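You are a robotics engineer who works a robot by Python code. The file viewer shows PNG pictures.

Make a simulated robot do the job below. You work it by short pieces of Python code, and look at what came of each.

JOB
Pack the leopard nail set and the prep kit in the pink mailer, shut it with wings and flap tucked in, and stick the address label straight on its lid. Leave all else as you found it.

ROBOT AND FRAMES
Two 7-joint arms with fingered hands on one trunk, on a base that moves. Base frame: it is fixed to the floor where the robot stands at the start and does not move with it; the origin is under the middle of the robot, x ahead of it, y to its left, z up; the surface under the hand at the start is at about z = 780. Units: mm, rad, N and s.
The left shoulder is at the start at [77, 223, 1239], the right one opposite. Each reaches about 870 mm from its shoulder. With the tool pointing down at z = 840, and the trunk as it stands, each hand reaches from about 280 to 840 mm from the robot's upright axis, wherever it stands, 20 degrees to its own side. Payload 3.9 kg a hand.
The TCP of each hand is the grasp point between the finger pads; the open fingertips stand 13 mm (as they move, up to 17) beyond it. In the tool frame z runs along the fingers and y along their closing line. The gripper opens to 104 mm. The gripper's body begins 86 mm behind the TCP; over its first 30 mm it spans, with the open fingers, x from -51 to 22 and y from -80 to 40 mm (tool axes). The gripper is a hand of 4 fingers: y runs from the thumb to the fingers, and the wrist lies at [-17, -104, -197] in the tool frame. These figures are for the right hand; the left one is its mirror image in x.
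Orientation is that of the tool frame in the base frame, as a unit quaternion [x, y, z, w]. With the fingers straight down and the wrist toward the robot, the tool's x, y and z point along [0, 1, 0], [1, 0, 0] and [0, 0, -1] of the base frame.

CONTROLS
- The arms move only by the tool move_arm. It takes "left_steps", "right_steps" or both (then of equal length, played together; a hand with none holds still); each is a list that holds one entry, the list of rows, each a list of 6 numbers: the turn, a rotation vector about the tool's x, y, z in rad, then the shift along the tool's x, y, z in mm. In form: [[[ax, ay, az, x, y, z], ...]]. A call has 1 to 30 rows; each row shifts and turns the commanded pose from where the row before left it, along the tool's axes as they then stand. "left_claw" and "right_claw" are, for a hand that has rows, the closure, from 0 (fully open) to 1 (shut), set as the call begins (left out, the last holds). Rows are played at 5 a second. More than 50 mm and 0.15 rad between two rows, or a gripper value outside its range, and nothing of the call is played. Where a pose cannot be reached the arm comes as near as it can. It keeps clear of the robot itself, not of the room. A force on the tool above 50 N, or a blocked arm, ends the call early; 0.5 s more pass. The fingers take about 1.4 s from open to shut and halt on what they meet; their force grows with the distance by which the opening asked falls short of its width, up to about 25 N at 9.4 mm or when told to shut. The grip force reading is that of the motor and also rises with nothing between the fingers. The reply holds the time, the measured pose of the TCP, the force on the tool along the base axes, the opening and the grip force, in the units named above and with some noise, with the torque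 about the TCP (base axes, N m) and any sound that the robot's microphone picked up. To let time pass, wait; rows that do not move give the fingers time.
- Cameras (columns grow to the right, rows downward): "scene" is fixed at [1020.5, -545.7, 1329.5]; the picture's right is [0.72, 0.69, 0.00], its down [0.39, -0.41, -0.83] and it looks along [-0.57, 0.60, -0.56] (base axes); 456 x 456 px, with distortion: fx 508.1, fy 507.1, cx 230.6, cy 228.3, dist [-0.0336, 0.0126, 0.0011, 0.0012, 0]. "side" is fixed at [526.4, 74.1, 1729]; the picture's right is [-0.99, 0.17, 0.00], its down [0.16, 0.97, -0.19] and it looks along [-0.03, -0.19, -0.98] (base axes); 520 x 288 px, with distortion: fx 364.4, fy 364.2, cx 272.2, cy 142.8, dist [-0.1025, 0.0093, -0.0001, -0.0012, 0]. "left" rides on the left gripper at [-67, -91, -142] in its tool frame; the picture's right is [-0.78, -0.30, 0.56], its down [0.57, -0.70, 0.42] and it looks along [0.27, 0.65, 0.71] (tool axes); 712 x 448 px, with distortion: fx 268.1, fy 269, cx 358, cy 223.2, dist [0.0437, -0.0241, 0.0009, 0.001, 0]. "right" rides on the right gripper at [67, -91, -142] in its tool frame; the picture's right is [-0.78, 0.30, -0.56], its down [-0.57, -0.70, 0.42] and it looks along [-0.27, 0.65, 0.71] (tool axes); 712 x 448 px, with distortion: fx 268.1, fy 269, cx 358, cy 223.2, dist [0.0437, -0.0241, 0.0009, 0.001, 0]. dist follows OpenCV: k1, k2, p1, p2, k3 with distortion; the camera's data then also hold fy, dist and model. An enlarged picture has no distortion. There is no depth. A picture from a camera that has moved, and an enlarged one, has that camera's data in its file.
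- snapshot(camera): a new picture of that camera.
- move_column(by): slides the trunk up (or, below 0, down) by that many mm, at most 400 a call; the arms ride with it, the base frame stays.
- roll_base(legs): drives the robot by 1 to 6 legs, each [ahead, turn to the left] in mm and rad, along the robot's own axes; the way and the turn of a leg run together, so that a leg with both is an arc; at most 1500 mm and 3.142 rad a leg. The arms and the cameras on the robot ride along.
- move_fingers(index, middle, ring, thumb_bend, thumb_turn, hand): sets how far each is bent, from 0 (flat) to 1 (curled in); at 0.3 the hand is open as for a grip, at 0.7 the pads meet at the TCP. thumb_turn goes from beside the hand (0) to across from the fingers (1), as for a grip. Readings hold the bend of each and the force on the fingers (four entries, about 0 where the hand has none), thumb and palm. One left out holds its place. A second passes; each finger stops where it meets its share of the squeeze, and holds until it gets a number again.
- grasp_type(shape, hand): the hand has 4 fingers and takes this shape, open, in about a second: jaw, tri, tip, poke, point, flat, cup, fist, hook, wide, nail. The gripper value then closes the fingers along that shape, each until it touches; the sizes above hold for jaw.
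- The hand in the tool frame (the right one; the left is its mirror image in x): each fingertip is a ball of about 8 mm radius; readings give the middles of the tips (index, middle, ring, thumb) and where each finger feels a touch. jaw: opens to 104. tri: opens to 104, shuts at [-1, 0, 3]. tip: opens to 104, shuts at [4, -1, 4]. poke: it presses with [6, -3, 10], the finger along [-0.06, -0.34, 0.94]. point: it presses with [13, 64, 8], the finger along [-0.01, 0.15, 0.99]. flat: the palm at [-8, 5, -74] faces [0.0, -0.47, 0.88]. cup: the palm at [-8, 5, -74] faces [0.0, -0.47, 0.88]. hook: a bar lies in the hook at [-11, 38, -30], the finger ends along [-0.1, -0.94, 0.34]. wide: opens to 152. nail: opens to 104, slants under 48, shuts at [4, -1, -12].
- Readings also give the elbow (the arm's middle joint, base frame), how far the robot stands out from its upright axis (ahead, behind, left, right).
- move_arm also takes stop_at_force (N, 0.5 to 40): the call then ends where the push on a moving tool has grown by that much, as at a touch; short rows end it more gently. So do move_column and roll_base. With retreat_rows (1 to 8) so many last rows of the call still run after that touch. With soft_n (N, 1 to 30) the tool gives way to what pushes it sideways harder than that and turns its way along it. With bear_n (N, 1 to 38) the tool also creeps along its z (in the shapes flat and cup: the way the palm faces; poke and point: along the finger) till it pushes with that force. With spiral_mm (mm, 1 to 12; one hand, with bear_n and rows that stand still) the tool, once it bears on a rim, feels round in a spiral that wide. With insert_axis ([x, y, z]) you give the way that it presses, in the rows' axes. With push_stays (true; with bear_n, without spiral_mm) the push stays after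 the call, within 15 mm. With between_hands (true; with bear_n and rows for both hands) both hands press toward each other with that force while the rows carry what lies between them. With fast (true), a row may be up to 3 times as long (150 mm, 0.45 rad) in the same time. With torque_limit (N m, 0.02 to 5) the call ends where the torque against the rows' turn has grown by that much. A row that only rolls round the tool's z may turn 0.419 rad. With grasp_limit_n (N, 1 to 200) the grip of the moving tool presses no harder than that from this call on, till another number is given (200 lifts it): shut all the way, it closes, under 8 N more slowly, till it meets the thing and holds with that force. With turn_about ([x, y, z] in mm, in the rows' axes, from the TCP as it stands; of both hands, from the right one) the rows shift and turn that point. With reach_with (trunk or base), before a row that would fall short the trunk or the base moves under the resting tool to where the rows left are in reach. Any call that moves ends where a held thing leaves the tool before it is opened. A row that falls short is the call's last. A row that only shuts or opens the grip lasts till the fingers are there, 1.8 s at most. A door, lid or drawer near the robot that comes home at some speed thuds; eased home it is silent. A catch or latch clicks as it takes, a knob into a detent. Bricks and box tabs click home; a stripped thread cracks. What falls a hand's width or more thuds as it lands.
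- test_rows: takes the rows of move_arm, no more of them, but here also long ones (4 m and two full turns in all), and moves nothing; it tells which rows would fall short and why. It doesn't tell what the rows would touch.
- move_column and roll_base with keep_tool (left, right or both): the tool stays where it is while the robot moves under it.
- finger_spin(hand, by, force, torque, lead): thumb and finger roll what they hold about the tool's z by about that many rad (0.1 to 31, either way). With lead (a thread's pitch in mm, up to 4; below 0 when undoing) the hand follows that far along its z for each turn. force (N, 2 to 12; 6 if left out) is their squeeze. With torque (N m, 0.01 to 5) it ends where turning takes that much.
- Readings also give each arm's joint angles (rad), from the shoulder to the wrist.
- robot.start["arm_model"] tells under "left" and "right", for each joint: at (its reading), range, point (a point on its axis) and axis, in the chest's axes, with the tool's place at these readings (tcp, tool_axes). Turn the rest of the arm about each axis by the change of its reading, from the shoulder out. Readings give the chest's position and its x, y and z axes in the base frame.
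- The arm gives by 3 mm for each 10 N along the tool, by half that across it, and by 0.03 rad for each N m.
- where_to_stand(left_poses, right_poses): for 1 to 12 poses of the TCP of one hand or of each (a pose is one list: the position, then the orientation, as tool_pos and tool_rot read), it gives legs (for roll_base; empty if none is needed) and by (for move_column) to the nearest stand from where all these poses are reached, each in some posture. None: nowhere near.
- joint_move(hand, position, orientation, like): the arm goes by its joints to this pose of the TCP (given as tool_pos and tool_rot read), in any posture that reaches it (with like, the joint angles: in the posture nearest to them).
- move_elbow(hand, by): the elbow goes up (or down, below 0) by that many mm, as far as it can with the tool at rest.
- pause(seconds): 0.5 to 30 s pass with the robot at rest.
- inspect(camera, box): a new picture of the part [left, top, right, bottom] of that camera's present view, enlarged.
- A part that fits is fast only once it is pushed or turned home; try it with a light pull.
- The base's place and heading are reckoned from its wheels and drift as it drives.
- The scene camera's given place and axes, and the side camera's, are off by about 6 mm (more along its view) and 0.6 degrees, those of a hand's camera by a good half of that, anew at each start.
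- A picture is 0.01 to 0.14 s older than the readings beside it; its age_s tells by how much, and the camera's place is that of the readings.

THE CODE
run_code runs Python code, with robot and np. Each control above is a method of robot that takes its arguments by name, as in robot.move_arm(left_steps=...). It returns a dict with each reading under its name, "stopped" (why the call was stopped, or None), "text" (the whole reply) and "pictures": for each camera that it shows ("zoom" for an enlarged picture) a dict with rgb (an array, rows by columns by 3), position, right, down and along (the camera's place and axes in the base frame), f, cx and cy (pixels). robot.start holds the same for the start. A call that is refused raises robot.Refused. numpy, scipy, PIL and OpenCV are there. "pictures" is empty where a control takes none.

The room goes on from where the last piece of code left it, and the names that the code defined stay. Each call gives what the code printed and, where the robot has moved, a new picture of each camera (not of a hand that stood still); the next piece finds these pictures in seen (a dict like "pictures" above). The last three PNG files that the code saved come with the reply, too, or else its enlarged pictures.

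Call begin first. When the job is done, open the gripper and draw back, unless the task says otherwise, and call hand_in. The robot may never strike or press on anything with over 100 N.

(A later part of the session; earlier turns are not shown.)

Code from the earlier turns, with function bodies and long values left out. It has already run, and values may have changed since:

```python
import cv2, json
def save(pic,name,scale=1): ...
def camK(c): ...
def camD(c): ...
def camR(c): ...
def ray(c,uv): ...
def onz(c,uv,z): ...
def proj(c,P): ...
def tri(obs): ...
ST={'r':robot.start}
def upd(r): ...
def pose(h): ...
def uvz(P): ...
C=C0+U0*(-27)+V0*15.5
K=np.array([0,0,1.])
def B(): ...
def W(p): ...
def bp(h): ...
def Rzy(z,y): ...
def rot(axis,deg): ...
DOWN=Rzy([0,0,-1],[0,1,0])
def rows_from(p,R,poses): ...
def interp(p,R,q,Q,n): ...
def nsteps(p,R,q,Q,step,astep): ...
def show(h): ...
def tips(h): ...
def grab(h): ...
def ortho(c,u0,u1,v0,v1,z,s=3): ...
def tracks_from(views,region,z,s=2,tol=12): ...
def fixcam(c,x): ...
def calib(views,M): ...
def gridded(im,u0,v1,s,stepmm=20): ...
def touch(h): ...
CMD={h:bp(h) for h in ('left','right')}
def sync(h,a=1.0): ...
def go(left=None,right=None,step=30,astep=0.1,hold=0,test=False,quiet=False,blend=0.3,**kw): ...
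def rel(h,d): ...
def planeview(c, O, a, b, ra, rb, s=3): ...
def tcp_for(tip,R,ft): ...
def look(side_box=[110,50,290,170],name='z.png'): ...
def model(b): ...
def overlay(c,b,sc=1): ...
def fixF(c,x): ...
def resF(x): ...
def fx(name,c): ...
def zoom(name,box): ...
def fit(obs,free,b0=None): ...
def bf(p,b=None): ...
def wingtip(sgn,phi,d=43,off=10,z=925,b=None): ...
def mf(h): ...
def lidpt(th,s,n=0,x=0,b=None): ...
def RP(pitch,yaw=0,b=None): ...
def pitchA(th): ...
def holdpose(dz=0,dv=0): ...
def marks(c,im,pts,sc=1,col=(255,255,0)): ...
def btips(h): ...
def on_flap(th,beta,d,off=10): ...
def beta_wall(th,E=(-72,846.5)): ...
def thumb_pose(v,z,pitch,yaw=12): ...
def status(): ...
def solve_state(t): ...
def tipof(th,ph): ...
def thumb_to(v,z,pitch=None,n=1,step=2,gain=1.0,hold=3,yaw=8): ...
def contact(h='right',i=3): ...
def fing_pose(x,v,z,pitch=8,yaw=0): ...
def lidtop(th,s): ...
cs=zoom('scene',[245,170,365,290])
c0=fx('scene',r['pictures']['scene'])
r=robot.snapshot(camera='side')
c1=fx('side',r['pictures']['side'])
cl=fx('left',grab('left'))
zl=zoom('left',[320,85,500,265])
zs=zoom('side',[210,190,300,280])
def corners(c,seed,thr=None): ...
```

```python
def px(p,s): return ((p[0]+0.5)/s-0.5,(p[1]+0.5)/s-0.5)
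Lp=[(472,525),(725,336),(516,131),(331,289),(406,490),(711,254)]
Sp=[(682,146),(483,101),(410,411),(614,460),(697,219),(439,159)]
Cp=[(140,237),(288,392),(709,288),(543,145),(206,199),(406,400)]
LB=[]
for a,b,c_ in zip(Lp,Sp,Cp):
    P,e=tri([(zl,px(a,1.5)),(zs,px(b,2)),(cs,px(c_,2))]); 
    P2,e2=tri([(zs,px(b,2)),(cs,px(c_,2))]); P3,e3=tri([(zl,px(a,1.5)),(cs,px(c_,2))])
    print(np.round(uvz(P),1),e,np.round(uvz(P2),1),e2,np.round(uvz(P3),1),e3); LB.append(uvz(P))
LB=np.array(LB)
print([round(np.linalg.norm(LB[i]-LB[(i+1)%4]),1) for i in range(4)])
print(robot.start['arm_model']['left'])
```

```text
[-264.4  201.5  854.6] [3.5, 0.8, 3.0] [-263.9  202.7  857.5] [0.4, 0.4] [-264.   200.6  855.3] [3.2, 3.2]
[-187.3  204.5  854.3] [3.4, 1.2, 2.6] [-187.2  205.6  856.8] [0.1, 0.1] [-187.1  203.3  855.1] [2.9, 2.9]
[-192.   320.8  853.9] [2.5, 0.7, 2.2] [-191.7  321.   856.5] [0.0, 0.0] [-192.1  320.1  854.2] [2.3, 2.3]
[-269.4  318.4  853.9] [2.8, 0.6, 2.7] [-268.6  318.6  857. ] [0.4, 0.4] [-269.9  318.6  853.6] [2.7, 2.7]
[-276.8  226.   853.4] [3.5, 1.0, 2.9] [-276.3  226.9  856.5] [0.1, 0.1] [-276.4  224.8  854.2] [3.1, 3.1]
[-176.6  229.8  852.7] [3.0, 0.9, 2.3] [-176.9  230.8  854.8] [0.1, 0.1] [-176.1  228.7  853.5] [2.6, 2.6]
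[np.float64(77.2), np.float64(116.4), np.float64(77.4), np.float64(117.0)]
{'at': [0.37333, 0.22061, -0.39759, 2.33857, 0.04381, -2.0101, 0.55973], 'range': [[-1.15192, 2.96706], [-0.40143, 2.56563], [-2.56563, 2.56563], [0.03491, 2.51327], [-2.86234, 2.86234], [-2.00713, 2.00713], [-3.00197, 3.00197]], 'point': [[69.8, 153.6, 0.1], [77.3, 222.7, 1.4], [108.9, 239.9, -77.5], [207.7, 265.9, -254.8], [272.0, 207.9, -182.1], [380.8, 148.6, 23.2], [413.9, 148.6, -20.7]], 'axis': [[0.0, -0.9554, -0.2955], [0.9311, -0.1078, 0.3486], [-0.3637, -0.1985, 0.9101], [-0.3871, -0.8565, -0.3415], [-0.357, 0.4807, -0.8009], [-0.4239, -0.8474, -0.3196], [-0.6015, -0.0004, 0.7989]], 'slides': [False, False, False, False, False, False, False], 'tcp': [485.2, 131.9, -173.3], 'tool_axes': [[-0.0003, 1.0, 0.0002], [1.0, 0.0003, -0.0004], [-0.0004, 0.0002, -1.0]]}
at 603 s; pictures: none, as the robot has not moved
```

```python
from scipy.spatial.transform import Rotation as Rot
AM=robot.start['arm_model']
def fk(h,q):
    m=AM[h]; p=np.array(m['tcp'],float); R=np.array(m['tool_axes'],float).T
    pts=[np.array(x,float) for x in m['point']]
    out=[p]
    for i in range(6,-1,-1):
        a=np.array(m['axis'][i]);a=a/np.linalg.norm(a); Ri=Rot.from_rotvec(a*(q[i]-m['at'][i])).as_matrix()
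        o=np.array(m['point'][i]); p=o+Ri@(p-o); R=Ri@R
        for j in range(i+1,7): pts[j]=o+Ri@(pts[j]-o)
    r=ST['r']; A=np.array(r['chest axes']).T; c=np.array(r['chest position'])
    return uvz(c+A@p), B().T@A@R, [uvz(c+A@x) for x in pts]
q=np.array(ST['r']['left_joint angles']); p,R,pts=fk('left',q); print(p,np.round(R,2),np.round(pts))
from scipy.optimize import least_squares
def ik(h,p,R,q0,w=3):
    lo,hi=np.array(AM[h]['range']).T
    def f(q):
        a,b,_=fk(h,q); return np.r_[a-p,300*Rot.from_matrix(R.T@b).as_rotvec(),w*(q-q0)]
    s=least_squares(f,np.clip(q0,lo+.02,hi-.02),bounds=(lo+.01,hi-.01)); return s.x,np.linalg.norm(s.fun[:6])
def UP(yaw=0,pitch=0): return rot(K,yaw)@rot([1,0,0],-pitch)@Rzy([0,1,0],[0,0,-1])
for sgn in (-1,1):
  q0=q.copy(); q0[6]+=sgn*np.pi
  for p,R in (([-228,100,950],UP(2.3)),([-226,215,854],UP(2.3)),([-10,-45,950],UP(2,18)),([-10,-45,876],UP(2,18)),([-10,-120,876],UP(2,18))):
    q1,e=ik('left',np.array(p,float),R,q0); print(sgn,p,np.round(q1,2),round(e,1),np.round(fk('left',q1)[2][3])); q0=q1
```

```text
[-285.6  130.7  921. ] [[-1.  0.  0.]
 [ 0.  1. -0.]
 [-0. -0. -1.]] [[-161. -467. 1243.]
 [-230. -456. 1245.]
 [-264. -420. 1174.]
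 [-335. -307. 1019.]
 [-314. -197. 1030.]
 [-303.   26. 1118.]
 [-303.   60. 1074.]]
-1 [-228, 100, 950] [ 0.43  0.45 -0.17  1.58  0.33 -1.29 -2.83] 152.1 [-335. -307. 1019.]
-1 [-226, 215, 854] [ 0.43  0.45 -0.17  1.58  0.33 -1.29 -2.83] 169.1 [-335. -307. 1019.]
-1 [-10, -45, 950] [ 0.43  0.45 -0.17  1.58  0.33 -1.29 -2.83] 386.8 [-335. -307. 1019.]
-1 [-10, -45, 876] [ 0.43  0.45 -0.17  1.58  0.33 -1.29 -2.83] 396.4 [-335. -307. 1019.]
-1 [-10, -120, 876] [ 0.43  0.45 -0.17  1.58  0.33 -1.29 -2.83] 444.4 [-335. -307. 1019.]
1 [-228, 100, 950] [ 0.45  0.44 -0.06  1.58  0.35 -1.24  2.98] 206.8 [-335. -302. 1022.]
1 [-226, 215, 854] [ 0.45  0.44 -0.06  1.58  0.35 -1.24  2.98] 229.2 [-335. -302. 1022.]
1 [-10, -45, 950] [ 0.45  0.44 -0.06  1.58  0.35 -1.24  2.98] 432.4 [-335. -302. 1022.]
1 [-10, -45, 876] [ 0.45  0.44 -0.06  1.58  0.35 -1.24  2.98] 448.3 [-335. -302. 1022.]
1 [-10, -120, 876] [ 0.45  0.44 -0.06  1.58  0.35 -1.24  2.98] 494.1 [-335. -302. 1022.]
at 603 s; pictures: none, as the robot has not moved
```

```python
def tob(P): return B().T@(np.array(P,float)-C)
def fk(h,q):
    m=AM[h]; p=np.array(m['tcp'],float); R=np.array(m['tool_axes'],float).T
    pts=[np.array(x,float) for x in m['point']]
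    for i in range(6,-1,-1):
        a=np.array(m['axis'][i]);a=a/np.linalg.norm(a); Ri=Rot.from_rotvec(a*(q[i]-m['at'][i])).as_matrix()
        o=np.array(m['point'][i]); p=o+Ri@(p-o); R=Ri@R
        for j in range(i+1,7): pts[j]=o+Ri@(pts[j]-o)
    r=ST['r']; A=np.array(r['chest axes']).T; c=np.array(r['chest position'])
    return tob(c+A@p), B().T@A@R, [tob(c+A@x) for x in pts]
print(fk('left',q)[0])
for sgn in (-1,1):
  q0=q.copy(); q0[6]+=sgn*np.pi
  for p,R in (([-228,100,950],UP(2.3)),([-226,215,854],UP(2.3)),([-10,-45,950],UP(2,18)),([-10,-45,876],UP(2,18)),([-10,-120,876],UP(2,18))):
    q1,e=ik('left',np.array(p,float),R,q0); print(sgn,p,np.round(q1,2),round(e,1),np.round(fk('left',q1)[2][3])); q0=q1
```

```text
[-285.611  130.705  921.047]
-1 [-228, 100, 950] [ 0.06  0.27 -0.35  1.89 -0.19 -1.04 -2.56] 0.1 [-296. -417.  964.]
-1 [-226, 215, 854] [ 0.39  0.2  -0.33  1.16 -0.22 -0.65 -2.45] 0.1 [-263. -320.  990.]
-1 [-10, -45, 950] [ 0.01 -0.11 -0.83  1.96 -0.52 -1.61 -2.39] 0.1 [-177. -444.  958.]
-1 [-10, -45, 876] [-0.05 -0.04 -0.84  1.82 -0.52 -1.41 -2.29] 0.0 [-197. -461.  954.]
-1 [-10, -120, 876] [-0.23  0.05 -1.    1.98 -0.64 -1.44 -2.22] 0.0 [-220. -515.  957.]
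1 [-228, 100, 950] [ 0.07 -0.39  0.07  1.88 -0.29 -0.98  2.99] 10.8 [-120. -420.  978.]
1 [-226, 215, 854] [ 0.57 -0.39  0.57  1.14 -0.43 -0.56  2.99] 0.2 [-116. -310. 1021.]
1 [-10, -45, 950] [-0.53 -0.39 -0.66  2.21 -0.48 -1.22  2.99] 117.1 [-100. -565. 1002.]
1 [-10, -45, 876] [-0.56 -0.39 -0.56  2.06 -0.39 -1.03  2.99] 111.9 [-102. -571. 1003.]
1 [-10, -120, 876] [-1.01 -0.39 -0.83  2.2  -0.56 -0.85  2.99] 95.6 [ -78. -653. 1071.]
at 603 s; pictures: none, as the robot has not moved
```

```python
sync('left')
wr=np.array([17,-104,-197.])
ax=np.array([0,1,1])/np.sqrt(2)
W0=np.array([-250,-70,1130.])
path=[]
for a in (0,60,120,180):
    R=DOWN@Rot.from_rotvec(ax*np.radians(a)).as_matrix(); path.append((W0-R@wr,R))
print([np.round(p) for p,_ in path], np.round(path[-1][1],2))
r=go(left=path,step=40,astep=0.14,test=True)
```

```text
[array([-233.,   34.,  933.]), array([-298.,   47.,  946.]), array([-315.,   93.,  992.]), array([-267.,  127., 1026.])] [[ 1.  0. -0.]
 [ 0.  0.  1.]
 [ 0. -1. -0.]]
every row is in reach
left fingertips at the last pose, as now bent (base frame): [[444.0, 37.0, 972.0], [465.0, 27.0, 968.0], [485.0, 15.0, 967.0], [453.0, 29.0, 1087.0]]
at 603 s; pictures: scene, side
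```

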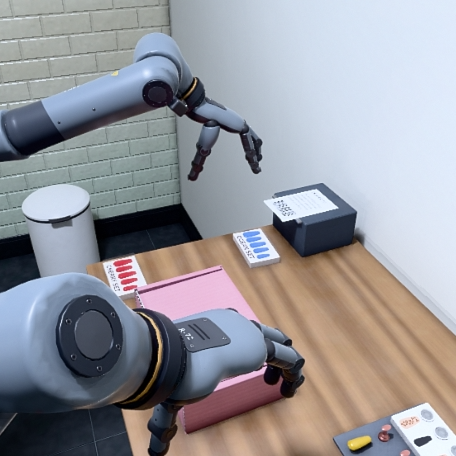

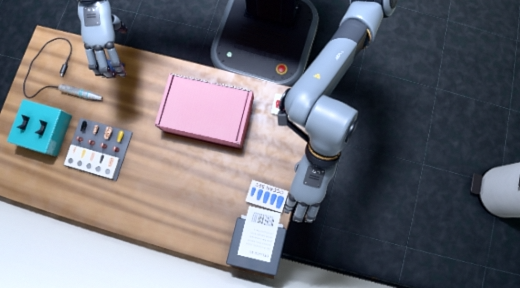

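```python
r=go(left=path,step=40,astep=0.14)
print(r['left_joint angles'])
r=go(left=([-226,110,950],UP(2.3)))
r=upd(robot.grasp_type(shape='tri',hand='left'))
for cl_ in (0.7,0.8,0.9,1.0,0.8):
    r=go(left=(None,None),hold=3,left_claw=cl_,quiet=True); print(cl_,r['left_grip_width'],r['left_fingertips'],r['left_bend'],r['left_grasp_force'],r['left_finger forces'])
print(r['left_joint angles'])
```

```text
left pos [-266.1  126.5 1027.8] z [ 0.  1. -0.] y [ 0. -0. -1.] F [ 1.1 -0.   0.1] w 100.6 g 0.0 ff [0.1, 0.0, 0.0, 0.0, 0.0, 0.0] q [ 0.61  1.27 -0.99  2.04  0.26 -0.9  -1.76]
[0.614, 1.274, -0.993, 2.044, 0.264, -0.904, -1.765]
left pos [-226.7  108.   950.8] z [-0.04  1.    0.  ] y [ 0.  0. -1.] F [ 0.5 -0.4  0. ] w 100.6 g 0.1 ff [0.0, 0.1, 0.0, 0.0, 0.0, 0.0] q [ 0.54  1.06 -1.09  1.94  0.   -0.98 -1.64]
0.7 31.3 [[-8.4, 23.2, 4.4], [11.4, 23.6, 4.0], [30.2, -7.3, -54.3], [0.0, -24.1, 2.8]] [0.58, 0.58, 0.95, 0.58, 1.0] 0.1 [0.0, 0.0, 0.1, 0.0, 0.1, 0.0]
0.8 21.4 [[-8.0, 17.6, 4.3], [11.4, 17.2, 4.4], [30.2, -7.3, -54.3], [0.5, -19.3, 2.0]] [0.62, 0.62, 0.95, 0.62, 1.0] 0.1 [0.0, 0.0, 0.1, 0.0, 0.1, 0.1]
0.9 9.8 [[-7.8, 13.7, 3.6], [11.7, 12.9, 3.6], [30.2, -7.3, -54.3], [-0.1, -14.1, 2.9]] [0.66, 0.66, 0.95, 0.67, 1.0] 0.0 [0.0, 0.0, 0.1, 0.0, 0.1, 0.1]
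1.0 0.1 [[-6.9, 4.8, 4.4], [11.2, 2.3, 2.4], [29.8, -6.9, -59.0], [0.7, -2.2, 1.8]] [0.7, 0.72, 0.99, 0.7, 1.0] 25.0 [0.1, 0.0, 0.0, 0.0, 0.1, 0.0]
0.8 20.6 [[-8.3, 17.7, 3.9], [10.6, 18.0, 4.1], [30.2, -7.4, -54.8], [-0.1, -19.3, 2.5]] [0.62, 0.62, 0.95, 0.62, 1.0] 0.0 [0.0, 0.0, 0.0, 0.1, 0.0, 0.0]
[0.541, 1.066, -1.086, 1.937, 0.009, -0.974, -1.641]
at 619 s; pictures: scene, left, side
```

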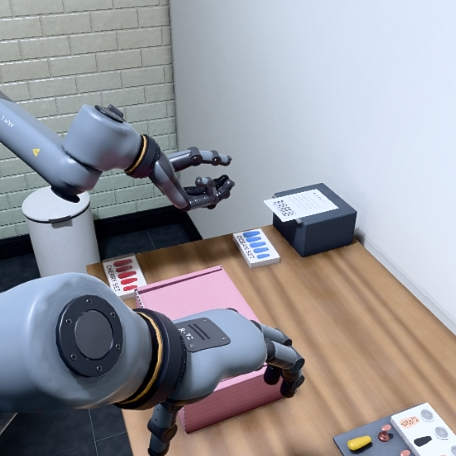

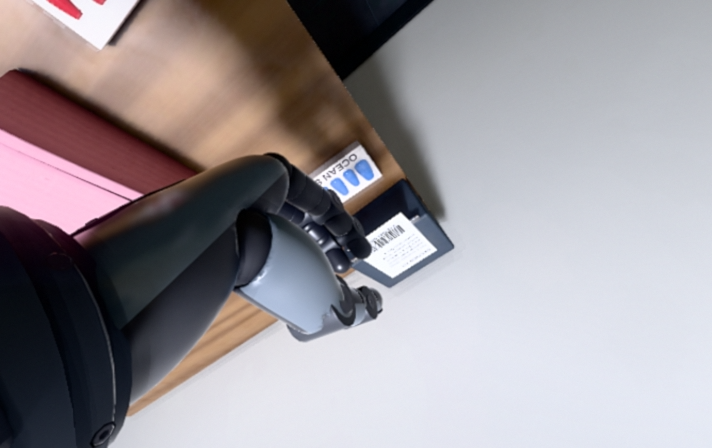

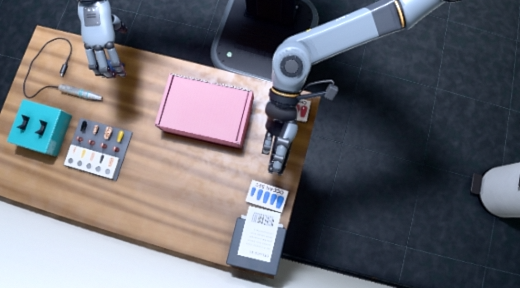

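```python
z1=zoom('scene',[150,120,320,290])
im=cv2.resize(z1['rgb'],None,fx=2,fy=2,interpolation=cv2.INTER_CUBIC)
p,R=bp('left')
for t in tips('left'):
    x,y=proj(z1,W(t))[0]*2; cv2.circle(im,(int(x),int(y)),4,(0,255,0),-1)
for xx,col in ((-8,(255,0,0)),(11,(255,255,0)),(30,(0,255,255))):
  for yy in (40,50):
    a=proj(z1,W(p+R@[xx,yy,-100]))[0]*2;b=proj(z1,W(p+R@[xx,yy,0]))[0]*2
    cv2.line(im,tuple(int(v) for v in a),tuple(int(v) for v in b),col,1)
save(im,'a.png')
zl2=zoom('left',[320,170,480,310]); save(zl2,'zl.png',1.5)
```

```text
at 619 s; pictures: a.png, zl.png
```

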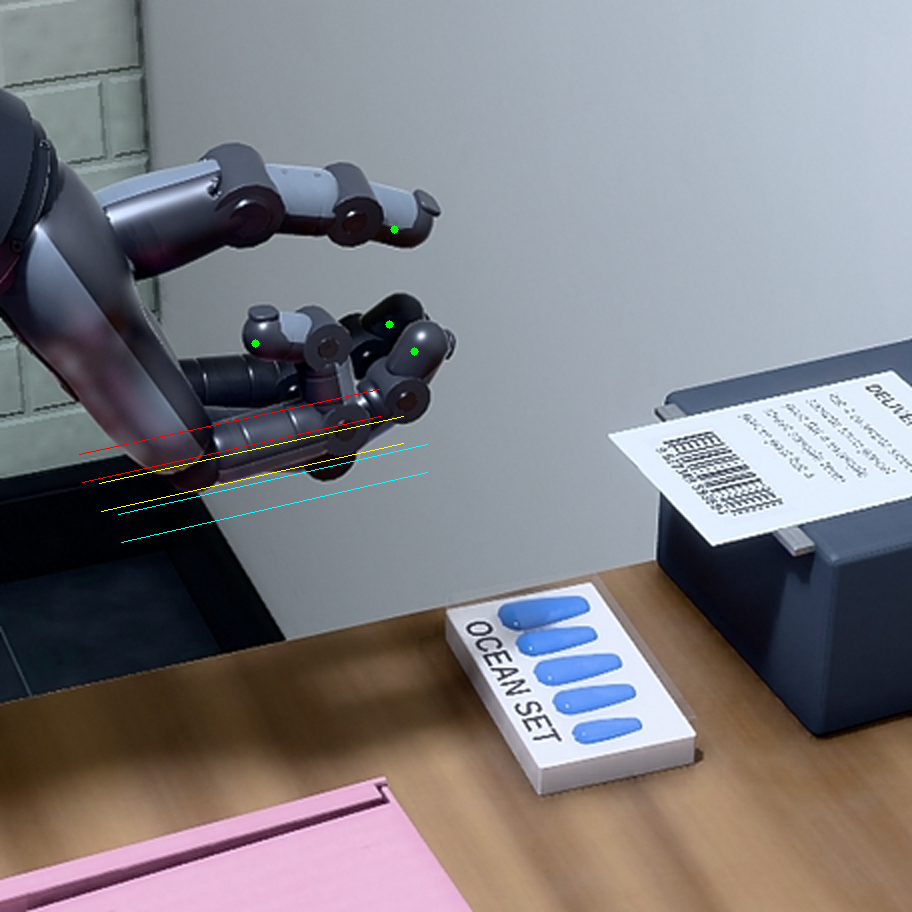

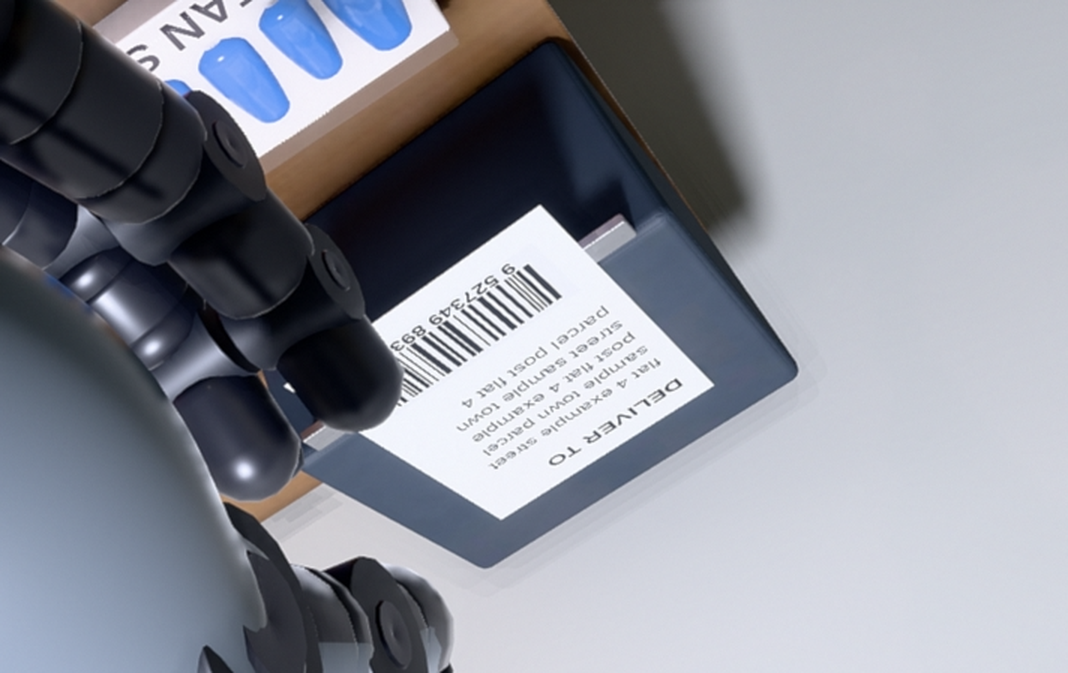

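```python
L2={0:(541,205),3:(714,384),2:(501,519),1:(285,388)}
for i,p2 in L2.items():
    P,e=tri([(zl,px(Lp[i],1.5)),(zl2,px(p2,1.5))]); P4,e4=tri([(zl,px(Lp[i],1.5)),(zl2,px(p2,1.5)),(zs,px(Sp[i],2))])
    print(i,uvz(P),e,uvz(P4),e4, 'on851',uvz(onz(zl,px(Lp[i],1.5),851)),uvz(onz(zl2,px(p2,1.5),851)))
r=go(left=[([-226,150,900],UP(2.3,15)),([-226,165,866],UP(2.3,15))],step=20)
print(np.round(tips('left'),1))
z1=zoom('scene',[215,160,335,280])
im=cv2.resize(z1['rgb'],None,fx=2,fy=2,interpolation=cv2.INTER_CUBIC)
save(marks(z1,im,tips('left'),2,(0,255,0)),'a.png')
zl3=zoom('left',[290,170,530,400]); im=cv2.resize(zl3['rgb'],None,fx=1.5,fy=1.5,interpolation=cv2.INTER_CUBIC)
save(marks(zl3,im,tips('left'),1.5,(0,255,0)),'zl.png')
zs3=zoom('side',[215,160,315,260]); im=cv2.resize(zs3['rgb'],None,fx=2,fy=2,interpolation=cv2.INTER_CUBIC)
save(marks(zs3,im,tips('left'),2,(0,255,0)),'zs.png')
```

```text
0 [-263.3  195.3  857.3] [0.4, 0.4] [-263.9  201.6  851.3] [1.7, 1.5, 0.8] on851 [-264.5  199.8  851. ] [-262.6  203.5  851. ]
3 [-267.7  308.5  857.4] [0.5, 0.5] [-268.4  318.5  851.1] [1.4, 1.8, 0.7] on851 [-269.6  317.6  851. ] [-266.6  319.3  851. ]
2 [-192.2  310.6  858. ] [0.4, 0.4] [-190.6  321.1  851.5] [1.2, 1.8, 0.9] on851 [-191.6  320.6  851. ] [-188.4  323.   851. ]
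1 [-188.2  196.6  859.5] [0.4, 0.4] [-186.1  204.7  851.8] [2.0, 1.9, 1.3] on851 [-186.7  202.9  851. ] [-183.7  207.7  851. ]
left pos [-225.5  163.8  865. ] z [-0.05  0.97 -0.25] y [ 0.02 -0.25 -0.97] F [-0.8 -0.2  0.5] w 20.6 g 0.1 ff [0.0, 0.1, 0.0, 0.0, 0.0, 0.1] q [ 0.72  0.87 -1.17  1.57  0.4  -0.9  -1.87]
[[-233.7  162.7  846.9]
 [-214.8  163.8  846.6]
 [-192.9  114.2  886.2]
 [-226.   171.1  883. ]]
at 621 s; pictures: scene, left, side, a.png, zl.png, zs.png
```

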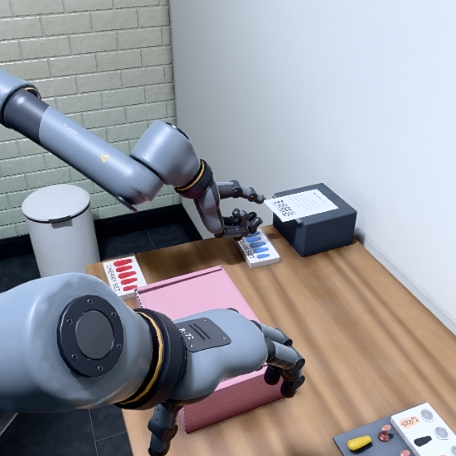

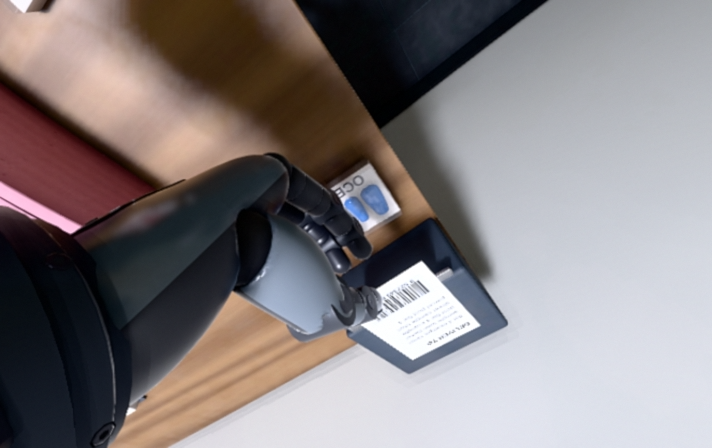

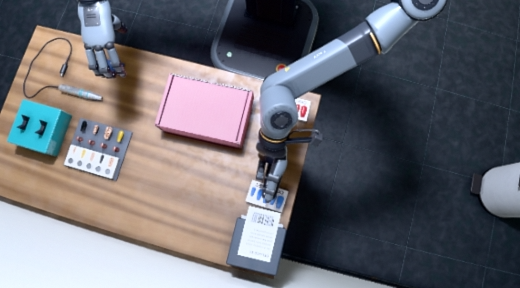

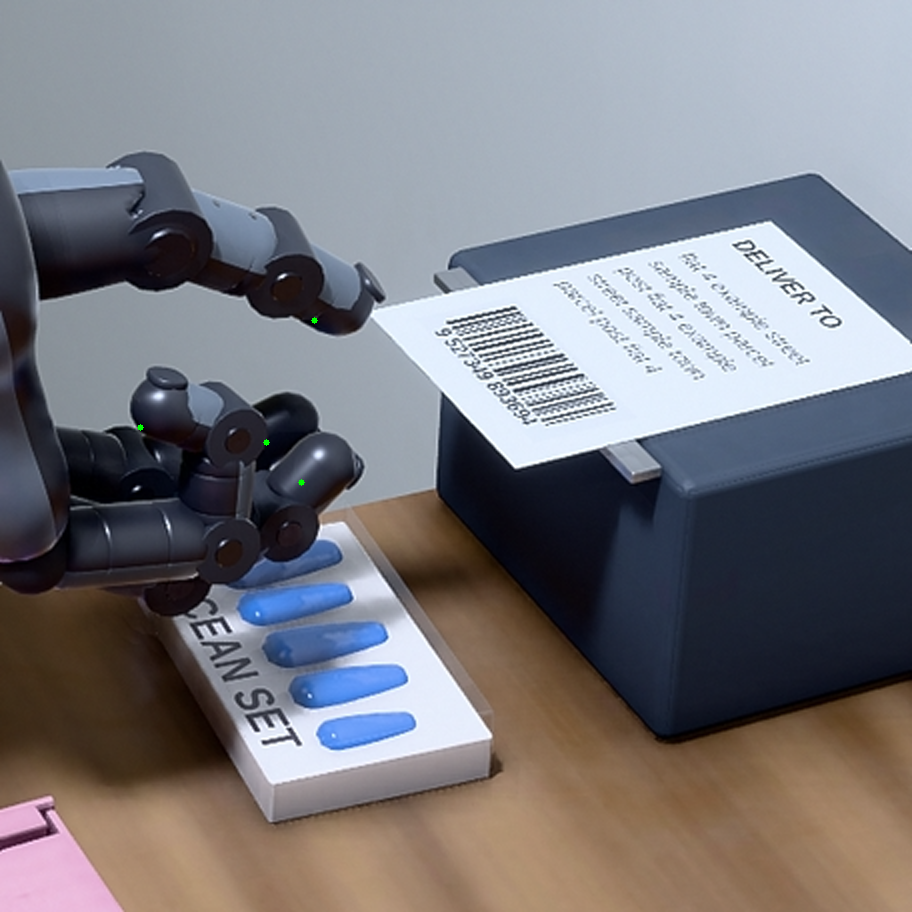

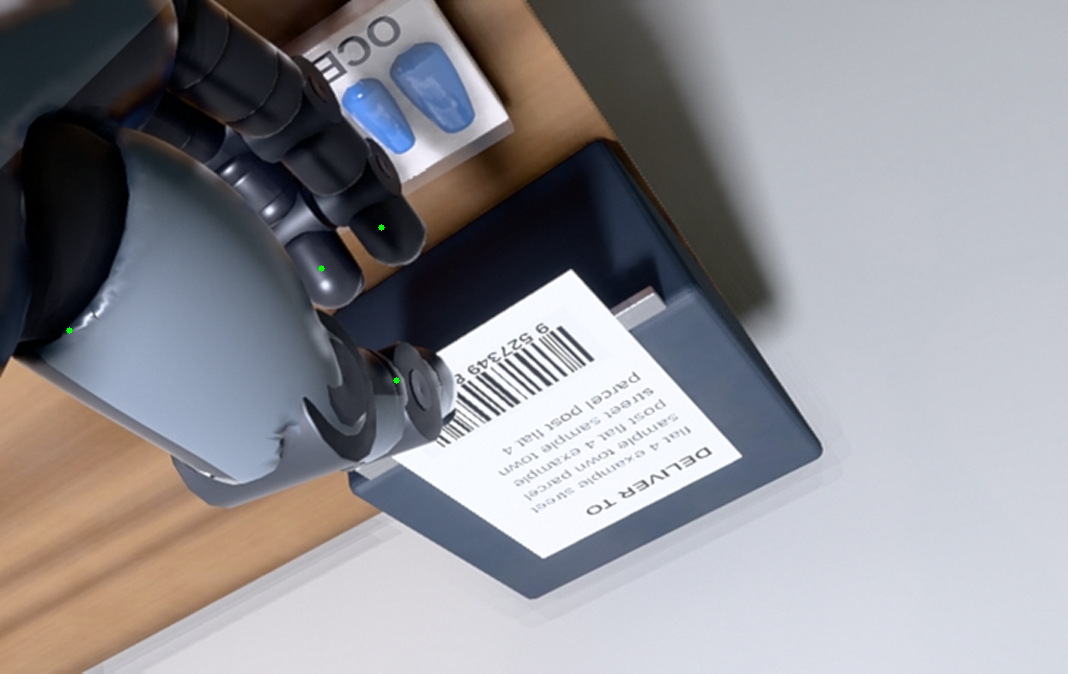

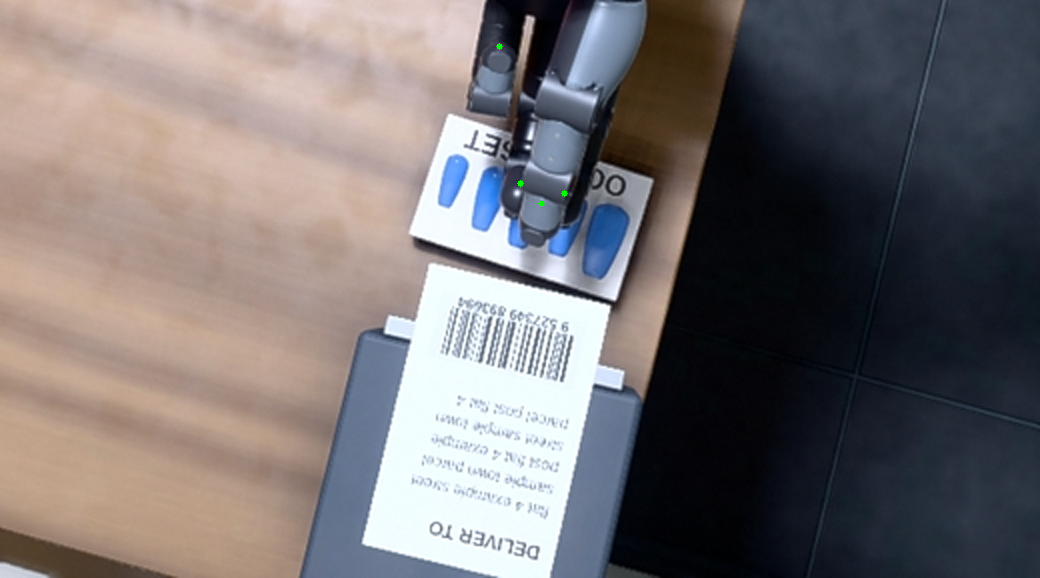

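```python
T=tips('left')
for n,a,b,t in (('ring',(160,405),(497,62),T[2]),('mid',(324,461),(524,193),T[1]),('thumb',(343,305),(538,217),T[3])):
    P,e=tri([(z1,px(a,2)),(zs3,px(b,2))]); print(n,uvz(P),e,np.round(uvz(P)-t,1))
L3={0:(571,269),3:(742,455),2:(542,558)}
for i,p3 in L3.items():
    P,e=tri([(zl,px(Lp[i],1.5)),(zl2,px(L2[i],1.5)),(zl3,px(p3,1.5))]); print(i,uvz(P),e,[uvz(onz(zl3,px(p3,1.5),z)) for z in (851,853,855)])
```

```text
ring [-194.4  120.3  889.4] [0.7, 0.7] [-1.5  6.1  3.2]
mid [-217.   168.8  850.1] [1.6, 1.6] [-2.2  5.   3.5]
thumb [-226.1  177.5  885.6] [0.9, 0.9] [-0.1  6.4  2.6]
0 [-263.8  196.7  856.3] [0.9, 0.4, 1.0] [array([-263.5,  203.2,  851. ]), array([-263.9,  201. ,  853. ]), array([-264.3,  198.9,  855. ])]
3 [-268.   310.6  855.8] [0.5, 0.8, 0.6] [array([-267.8,  319. ,  851. ]), array([-268.1,  315.2,  853. ]), array([-268.5,  311.4,  855. ])]
2 [-191.9  313.8  855.9] [0.3, 0.8, 0.6] [array([-189.,  323.,  851.]), array([-190.4,  319.1,  853. ]), array([-191.9,  315.3,  855. ])]
at 621 s; pictures: none, as the robot has not moved
```

```python
RL=UP(2.3,15)
r=go(left=([-224.5,178,855],RL),step=6,stop_at_force=4)
r=go(left=([-225.5,208,855],RL),step=5,stop_at_force=4,hold=2)
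print(r['stopped'],np.round(tips('left'),1),r.get('sound'))
z1=zoom('scene',[215,160,335,280]); save(z1,'a.png',2)
zl4=zoom('left',[290,170,530,400]); save(zl4,'zl.png',1.5)
zs4=zoom('side',[215,175,315,275]); save(zs4,'zs.png',2)
```

```text
left pos [-224.5  177.5  855.8] z [-0.05  0.96 -0.26] y [ 0.01 -0.26 -0.96] F [-0.7 -0.9 -1. ] w 20.6 g 0.1 ff [0.0, 0.0, 0.0, 0.0, 0.0, 0.0] q [ 0.75  0.82 -1.18  1.48  0.42 -0.87 -1.9 ]
left pos [-226.6  210.2  853.4] z [-0.04  0.96 -0.26] y [ 0.01 -0.26 -0.96] F [ 0.5  0.  -0.3] w 20.6 g 0.1 ff [0.0, 0.0, 0.1, 0.0, 0.0, 0.0] q [ 0.81  0.76 -1.2   1.33  0.49 -0.82 -1.98]
None [[-234.9  208.9  835.3]
 [-216.   209.8  834.9]
 [-194.4  160.4  874.9]
 [-227.   217.6  871.4]] None
at 624 s; pictures: scene, left, side, a.png, zl.png, zs.png
```

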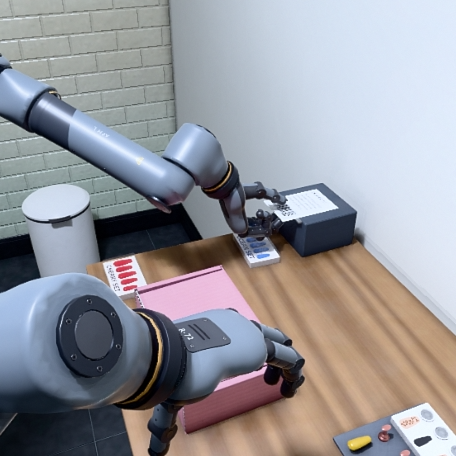

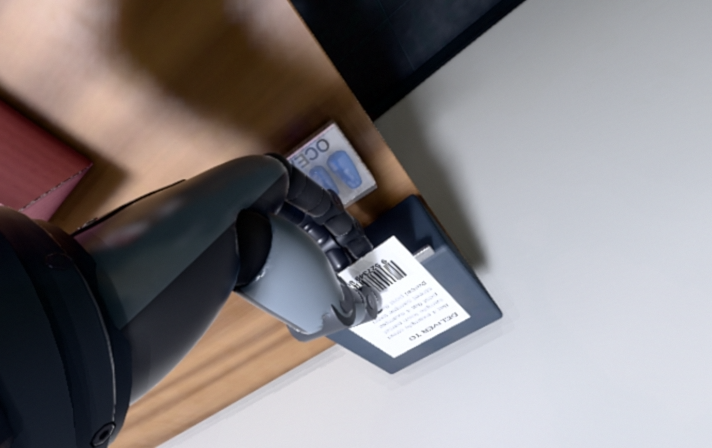

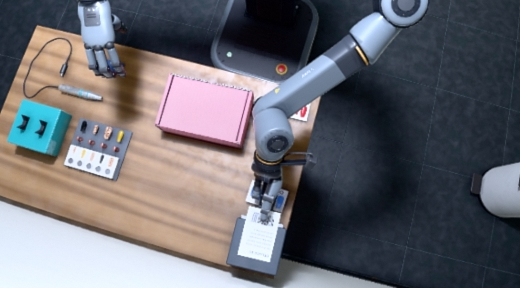

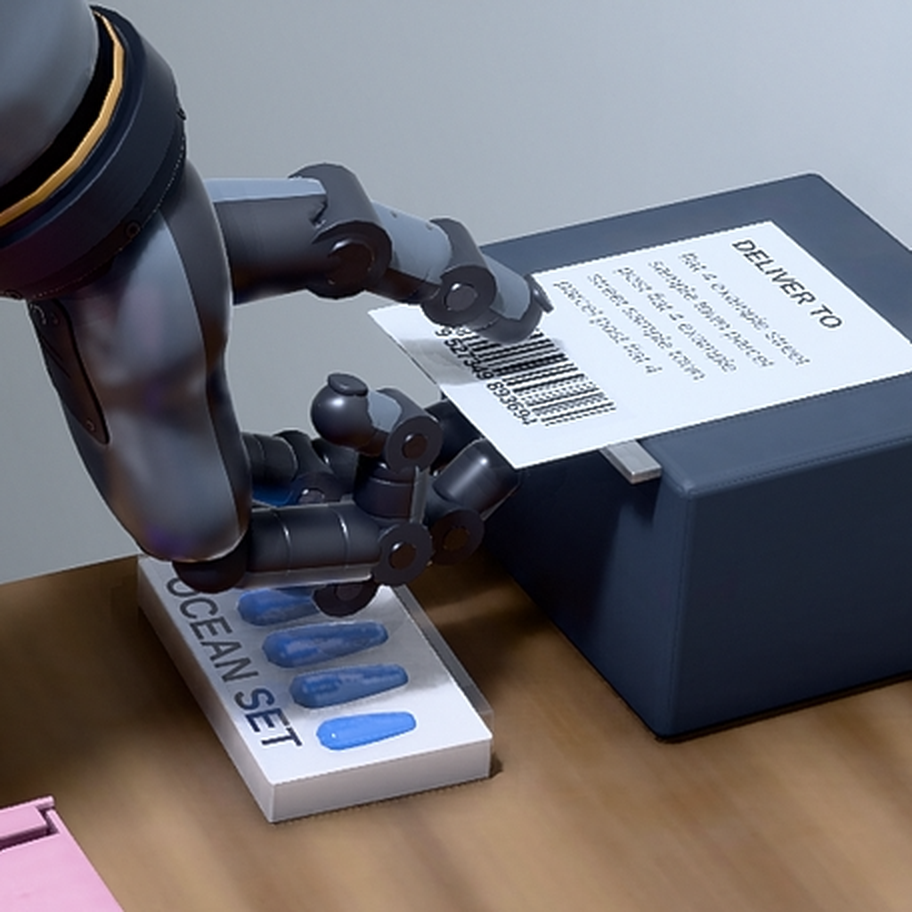

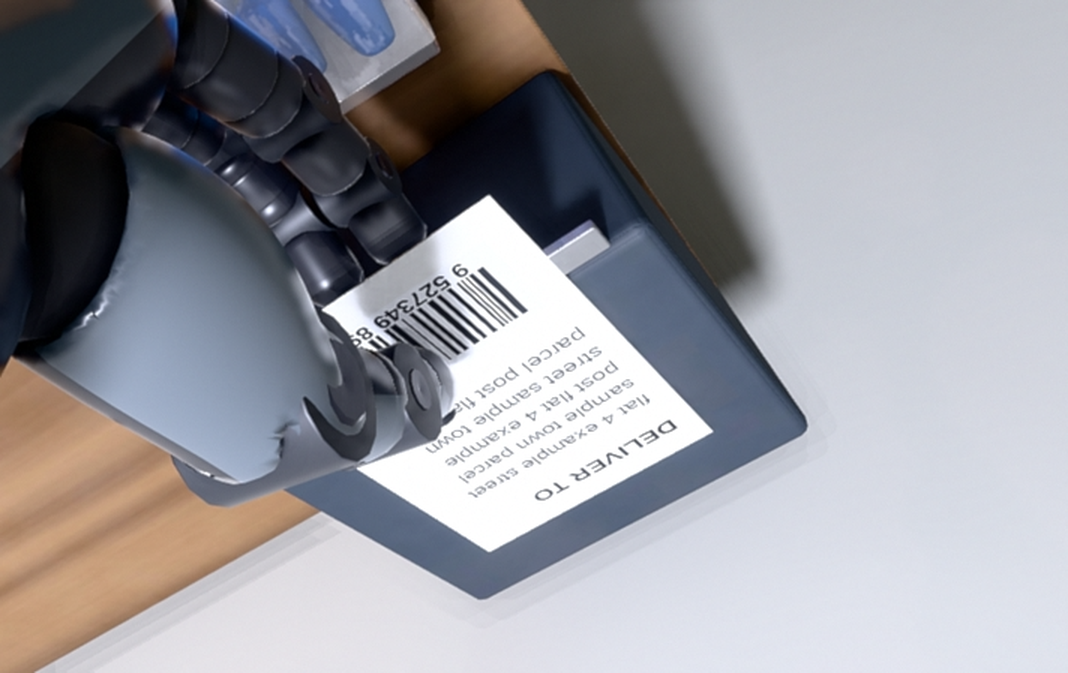

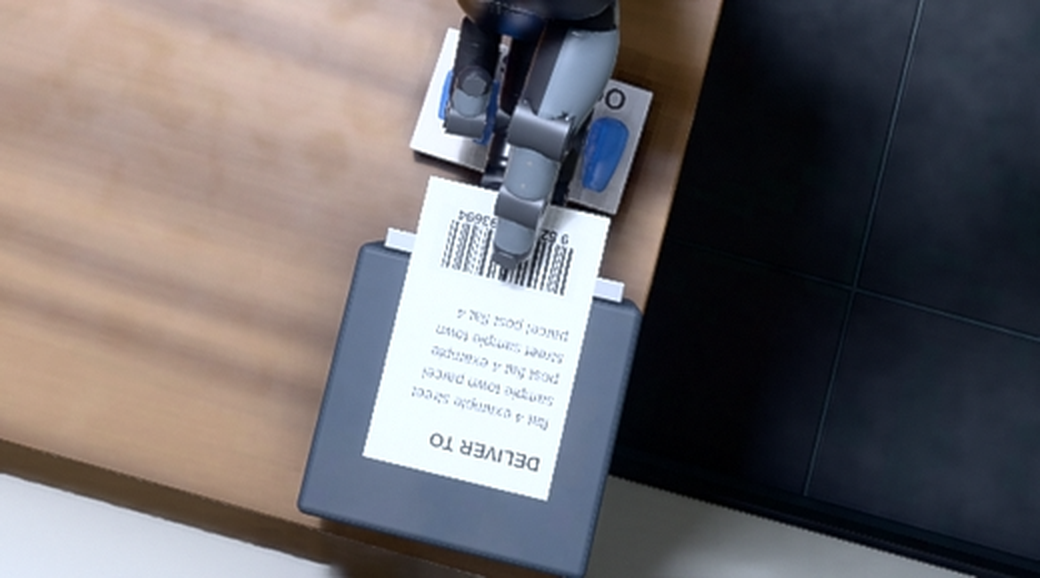

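```python
r=go(left=([-225.5,209,855],UP(2.3,10)),step=5,astep=0.03,hold=2,stop_at_force=4)
r=go(left=(None,None),hold=3,left_claw=0.9,grasp_limit_n=6)
print(np.round(tips('left'),1))
r=go(left=(None,None),hold=8,left_claw=1.0,grasp_limit_n=6)
print(r['text'])
print(np.round(tips('left'),1))
z1=zoom('scene',[215,160,335,280]); save(z1,'a.png',2)
zl4=zoom('left',[290,170,530,400]); save(zl4,'zl.png',1.5)
```

```text
left pos [-224.9  208.5  855. ] z [-0.04  0.98 -0.17] y [ 0.   -0.17 -0.98] F [0.3 0.5 0. ] w 20.6 g 0.0 ff [0.0, 0.0, 0.0, 0.0, 0.1, 0.0] q [ 0.76  0.74 -1.18  1.32  0.31 -0.76 -1.87]
left pos [-225.1  208.4  854.8] z [-0.04  0.98 -0.17] y [ 0.   -0.17 -0.98] F [ 0.3  0.1 -0.1] w 7.6 g 0.1 ff [0.0, 0.0, 0.0, 0.0, 0.0, 0.1] q [ 0.76  0.75 -1.18  1.32  0.32 -0.76 -1.87]
[[-233.   209.9  840.8]
 [-213.8  210.6  841.6]
 [-192.8  157.   871.5]
 [-224.5  214.   868.3]]
left pos [-225.1  208.8  855.3] z [-0.04  0.98 -0.17] y [ 0.   -0.17 -0.98] F [-1.   1.7  1.9] w 0.1 g 6.1 ff [2.7, 1.7, 0.0, 0.0, 6.4, 0.0] q [ 0.76  0.74 -1.18  1.32  0.32 -0.76 -1.87]
time_s: 628.5
left_tool_pos: [525.3, 88.1, 855.3]
left_tool_rot: [0.752, -0.146, 0.121, -0.632]
left_force: [-0.2, 2.0, 1.9]
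left_mean force: [0.07, 0.75, 1.37]
left_wrist_torque: [0.04, -0.01, 0.0]
left_grip_width: 0.1
left_grasp_force: 6.1
left_shape: tri
left_bend: [0.7, 0.71, 1.0, 0.7, 1.0]
left_finger forces: [2.7, 1.7, 0.0, 0.0, 6.4, 0.0]
left_fingertips: [[-7.1, 4.7, 4.4], [10.8, 5.6, 3.2], [30.1, -5.4, -63.8], [-0.8, -8.5, 1.8]]
left_touch: [[-6.5, -1.5, 2.4], [10.8, -0.9, 1.6], -, [0.0, -1.0, 4.5]]
left_joint angles: [0.761, 0.745, -1.185, 1.321, 0.316, -0.764, -1.869]
left_elbow: [203.1, -267.5, 1098.4]
right_tool_pos: [799.8, -316.0, 949.6]
right_tool_rot: [0.06, 0.994, 0.088, 0.003]
right_force: [0.4, -0.4, 0.8]
right_mean force: [0.28, -0.12, 0.04]
right_wrist_torque: [0.03, 0.01, 0.01]
right_grip_width: 103.8
right_grasp_force: 0.1
right_shape: fingers
right_bend: [0.4, 0.4, 0.4, 0.15, 0.96]
right_finger forces: [0.0, 0.1, 0.0, 0.1, 0.1, 0.0]
right_fingertips: [[10.7, 45.6, 4.0], [-11.7, 47.1, 4.6], [-33.8, 47.0, -0.1], [0.9, -71.6, -4.5]]
right_joint angles: [0.044, 1.073, -0.513, 2.353, 0.389, -0.962, 0.742]
right_elbow: [885.1, -789.8, 1096.3]
left joints allow a turn about the tool's z of: [2.094, -6.109]
trunk travel left (down, up): [-695.0, 245.0]
robot x, y, heading: [414.2, -688.5, 1.125]
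stands out: [760.0, 235.0, 444.0, 548.0]
chest position: [414.8, -684.2, 1243.0]
chest axes: [[0.4347, 0.9006, -0.0001], [-0.9006, 0.4347, 0.0001], [0.0001, 0.0, 1.0]]
[[-232.3  212.   849.9]
 [-214.4  211.4  849.2]
 [-192.4  148.1  871.6]
 [-226.   212.   863.4]]
at 629 s; pictures: scene, left, side, a.png, zl.png
```

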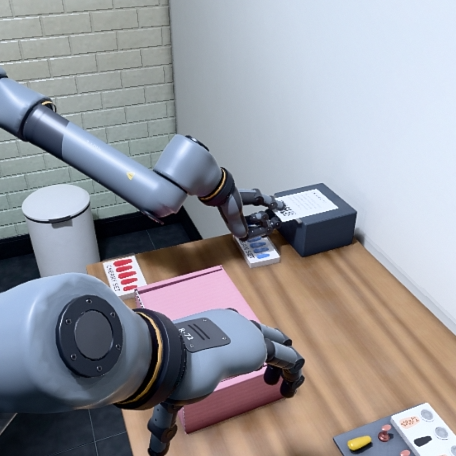

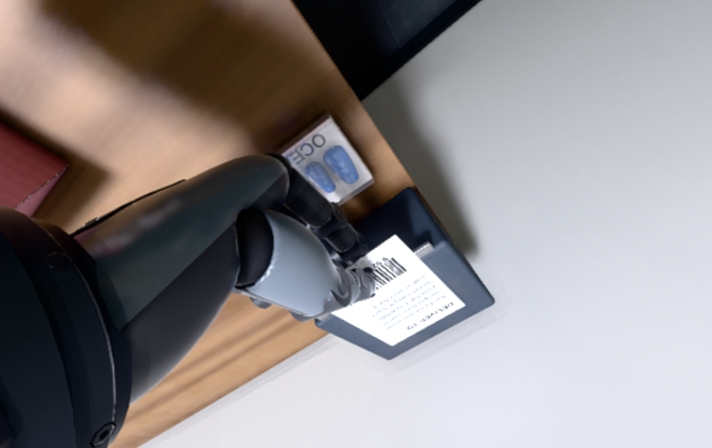

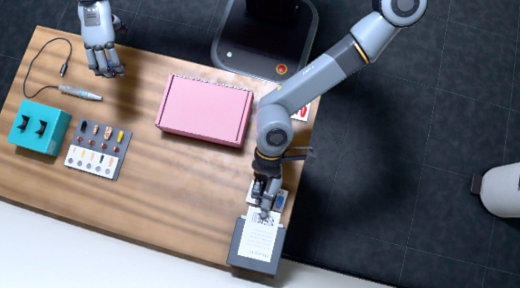

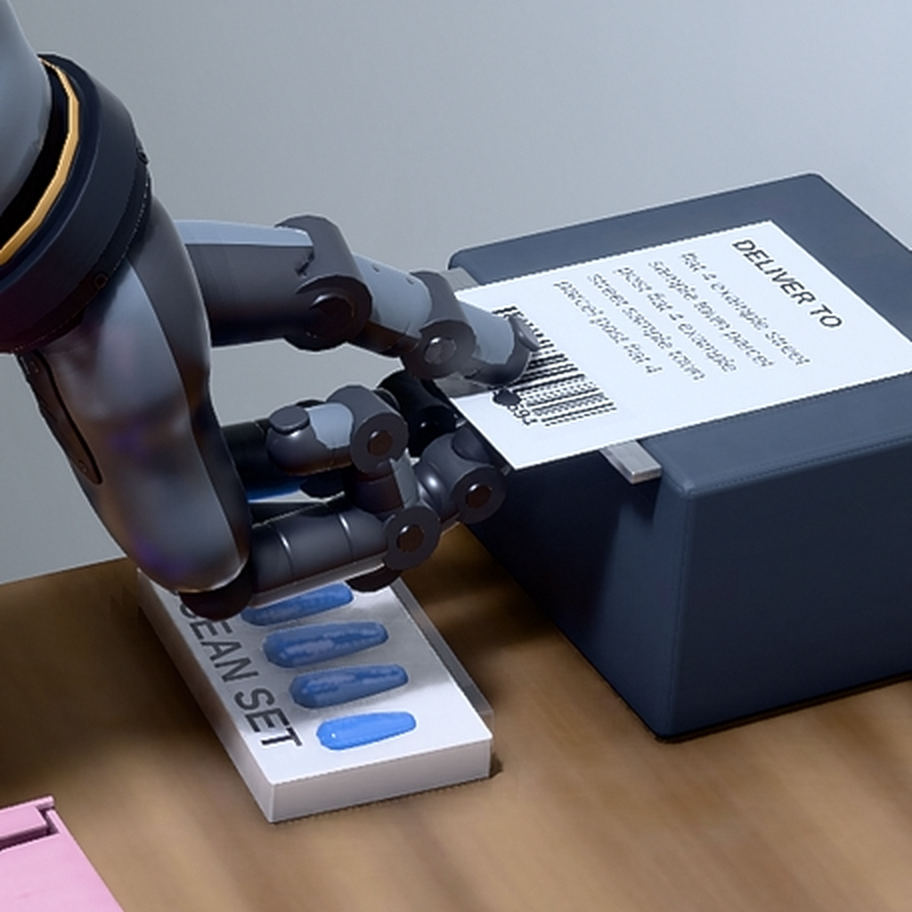

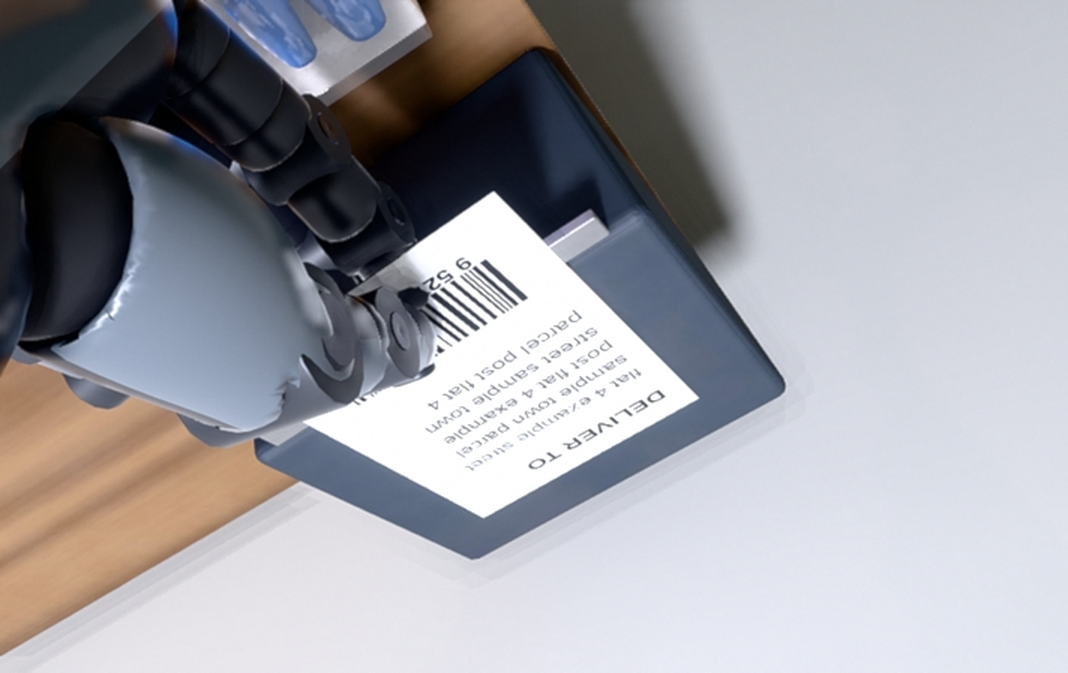

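```python
for i in range(5):
    p,R=CMD['left']
    r=go(left=(p+rot(K,2.3)@np.array([0,-2.0,0.8]),R),step=1.2,hold=2,quiet=True,blend=0)
    print(np.round(bp('left')[0],1),mf('left'),r['left_finger forces'],r['left_touch'],r['stopped'],[l for l in r['text'].split('\n') if 'sound' in l.lower()])
    if np.linalg.norm(mf('left'))>5: break
z1=zoom('scene',[215,160,335,280]); save(z1,'a.png',2)
zl4=zoom('left',[290,170,530,400]); save(zl4,'zl.png',1.5)
```

```text
[-225.2  208.7  856.3] [0.211 3.702 0.4  ] [2.8, 2.0, 0.1, 0.1, 5.2, 0.0] [[-6.6, 0.0, 3.5], [10.4, -0.2, 2.2], None, [0.2, -1.2, 4.8]] None []
[-225.6  205.   858. ] [ 0.218 -0.022  0.13 ] [3.5, 2.2, 0.0, 0.0, 5.7, 0.1] [[-6.7, 0.2, 2.8], [11.2, -0.1, 3.4], None, [0.0, -1.5, 3.9]] None []
[-222.8  203.2  857.6] [ 0.336  0.326 -0.16 ] [3.5, 2.1, 0.0, 0.0, 5.7, 0.1] [[-6.6, 0.8, 2.4], [10.8, 0.5, 2.8], None, [0.1, -0.7, 3.4]] None []
[-223.6  201.   859.1] [ 0.297 -0.393  0.01 ] [3.5, 2.2, 0.0, 0.0, 5.7, 0.0] [[-6.8, 0.0, 4.1], [10.9, -0.2, 3.1], None, [0.4, -0.6, 4.5]] None []
[-223.2  200.1  860.8] [ 0.087 -0.487  0.32 ] [3.5, 2.2, 0.1, 0.0, 5.6, 0.0] [[-7.5, -0.5, 3.4], [11.6, 0.5, 3.2], None, [0.2, -0.7, 3.9]] None []
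at 634 s; pictures: scene, left, side, a.png, zl.png
```

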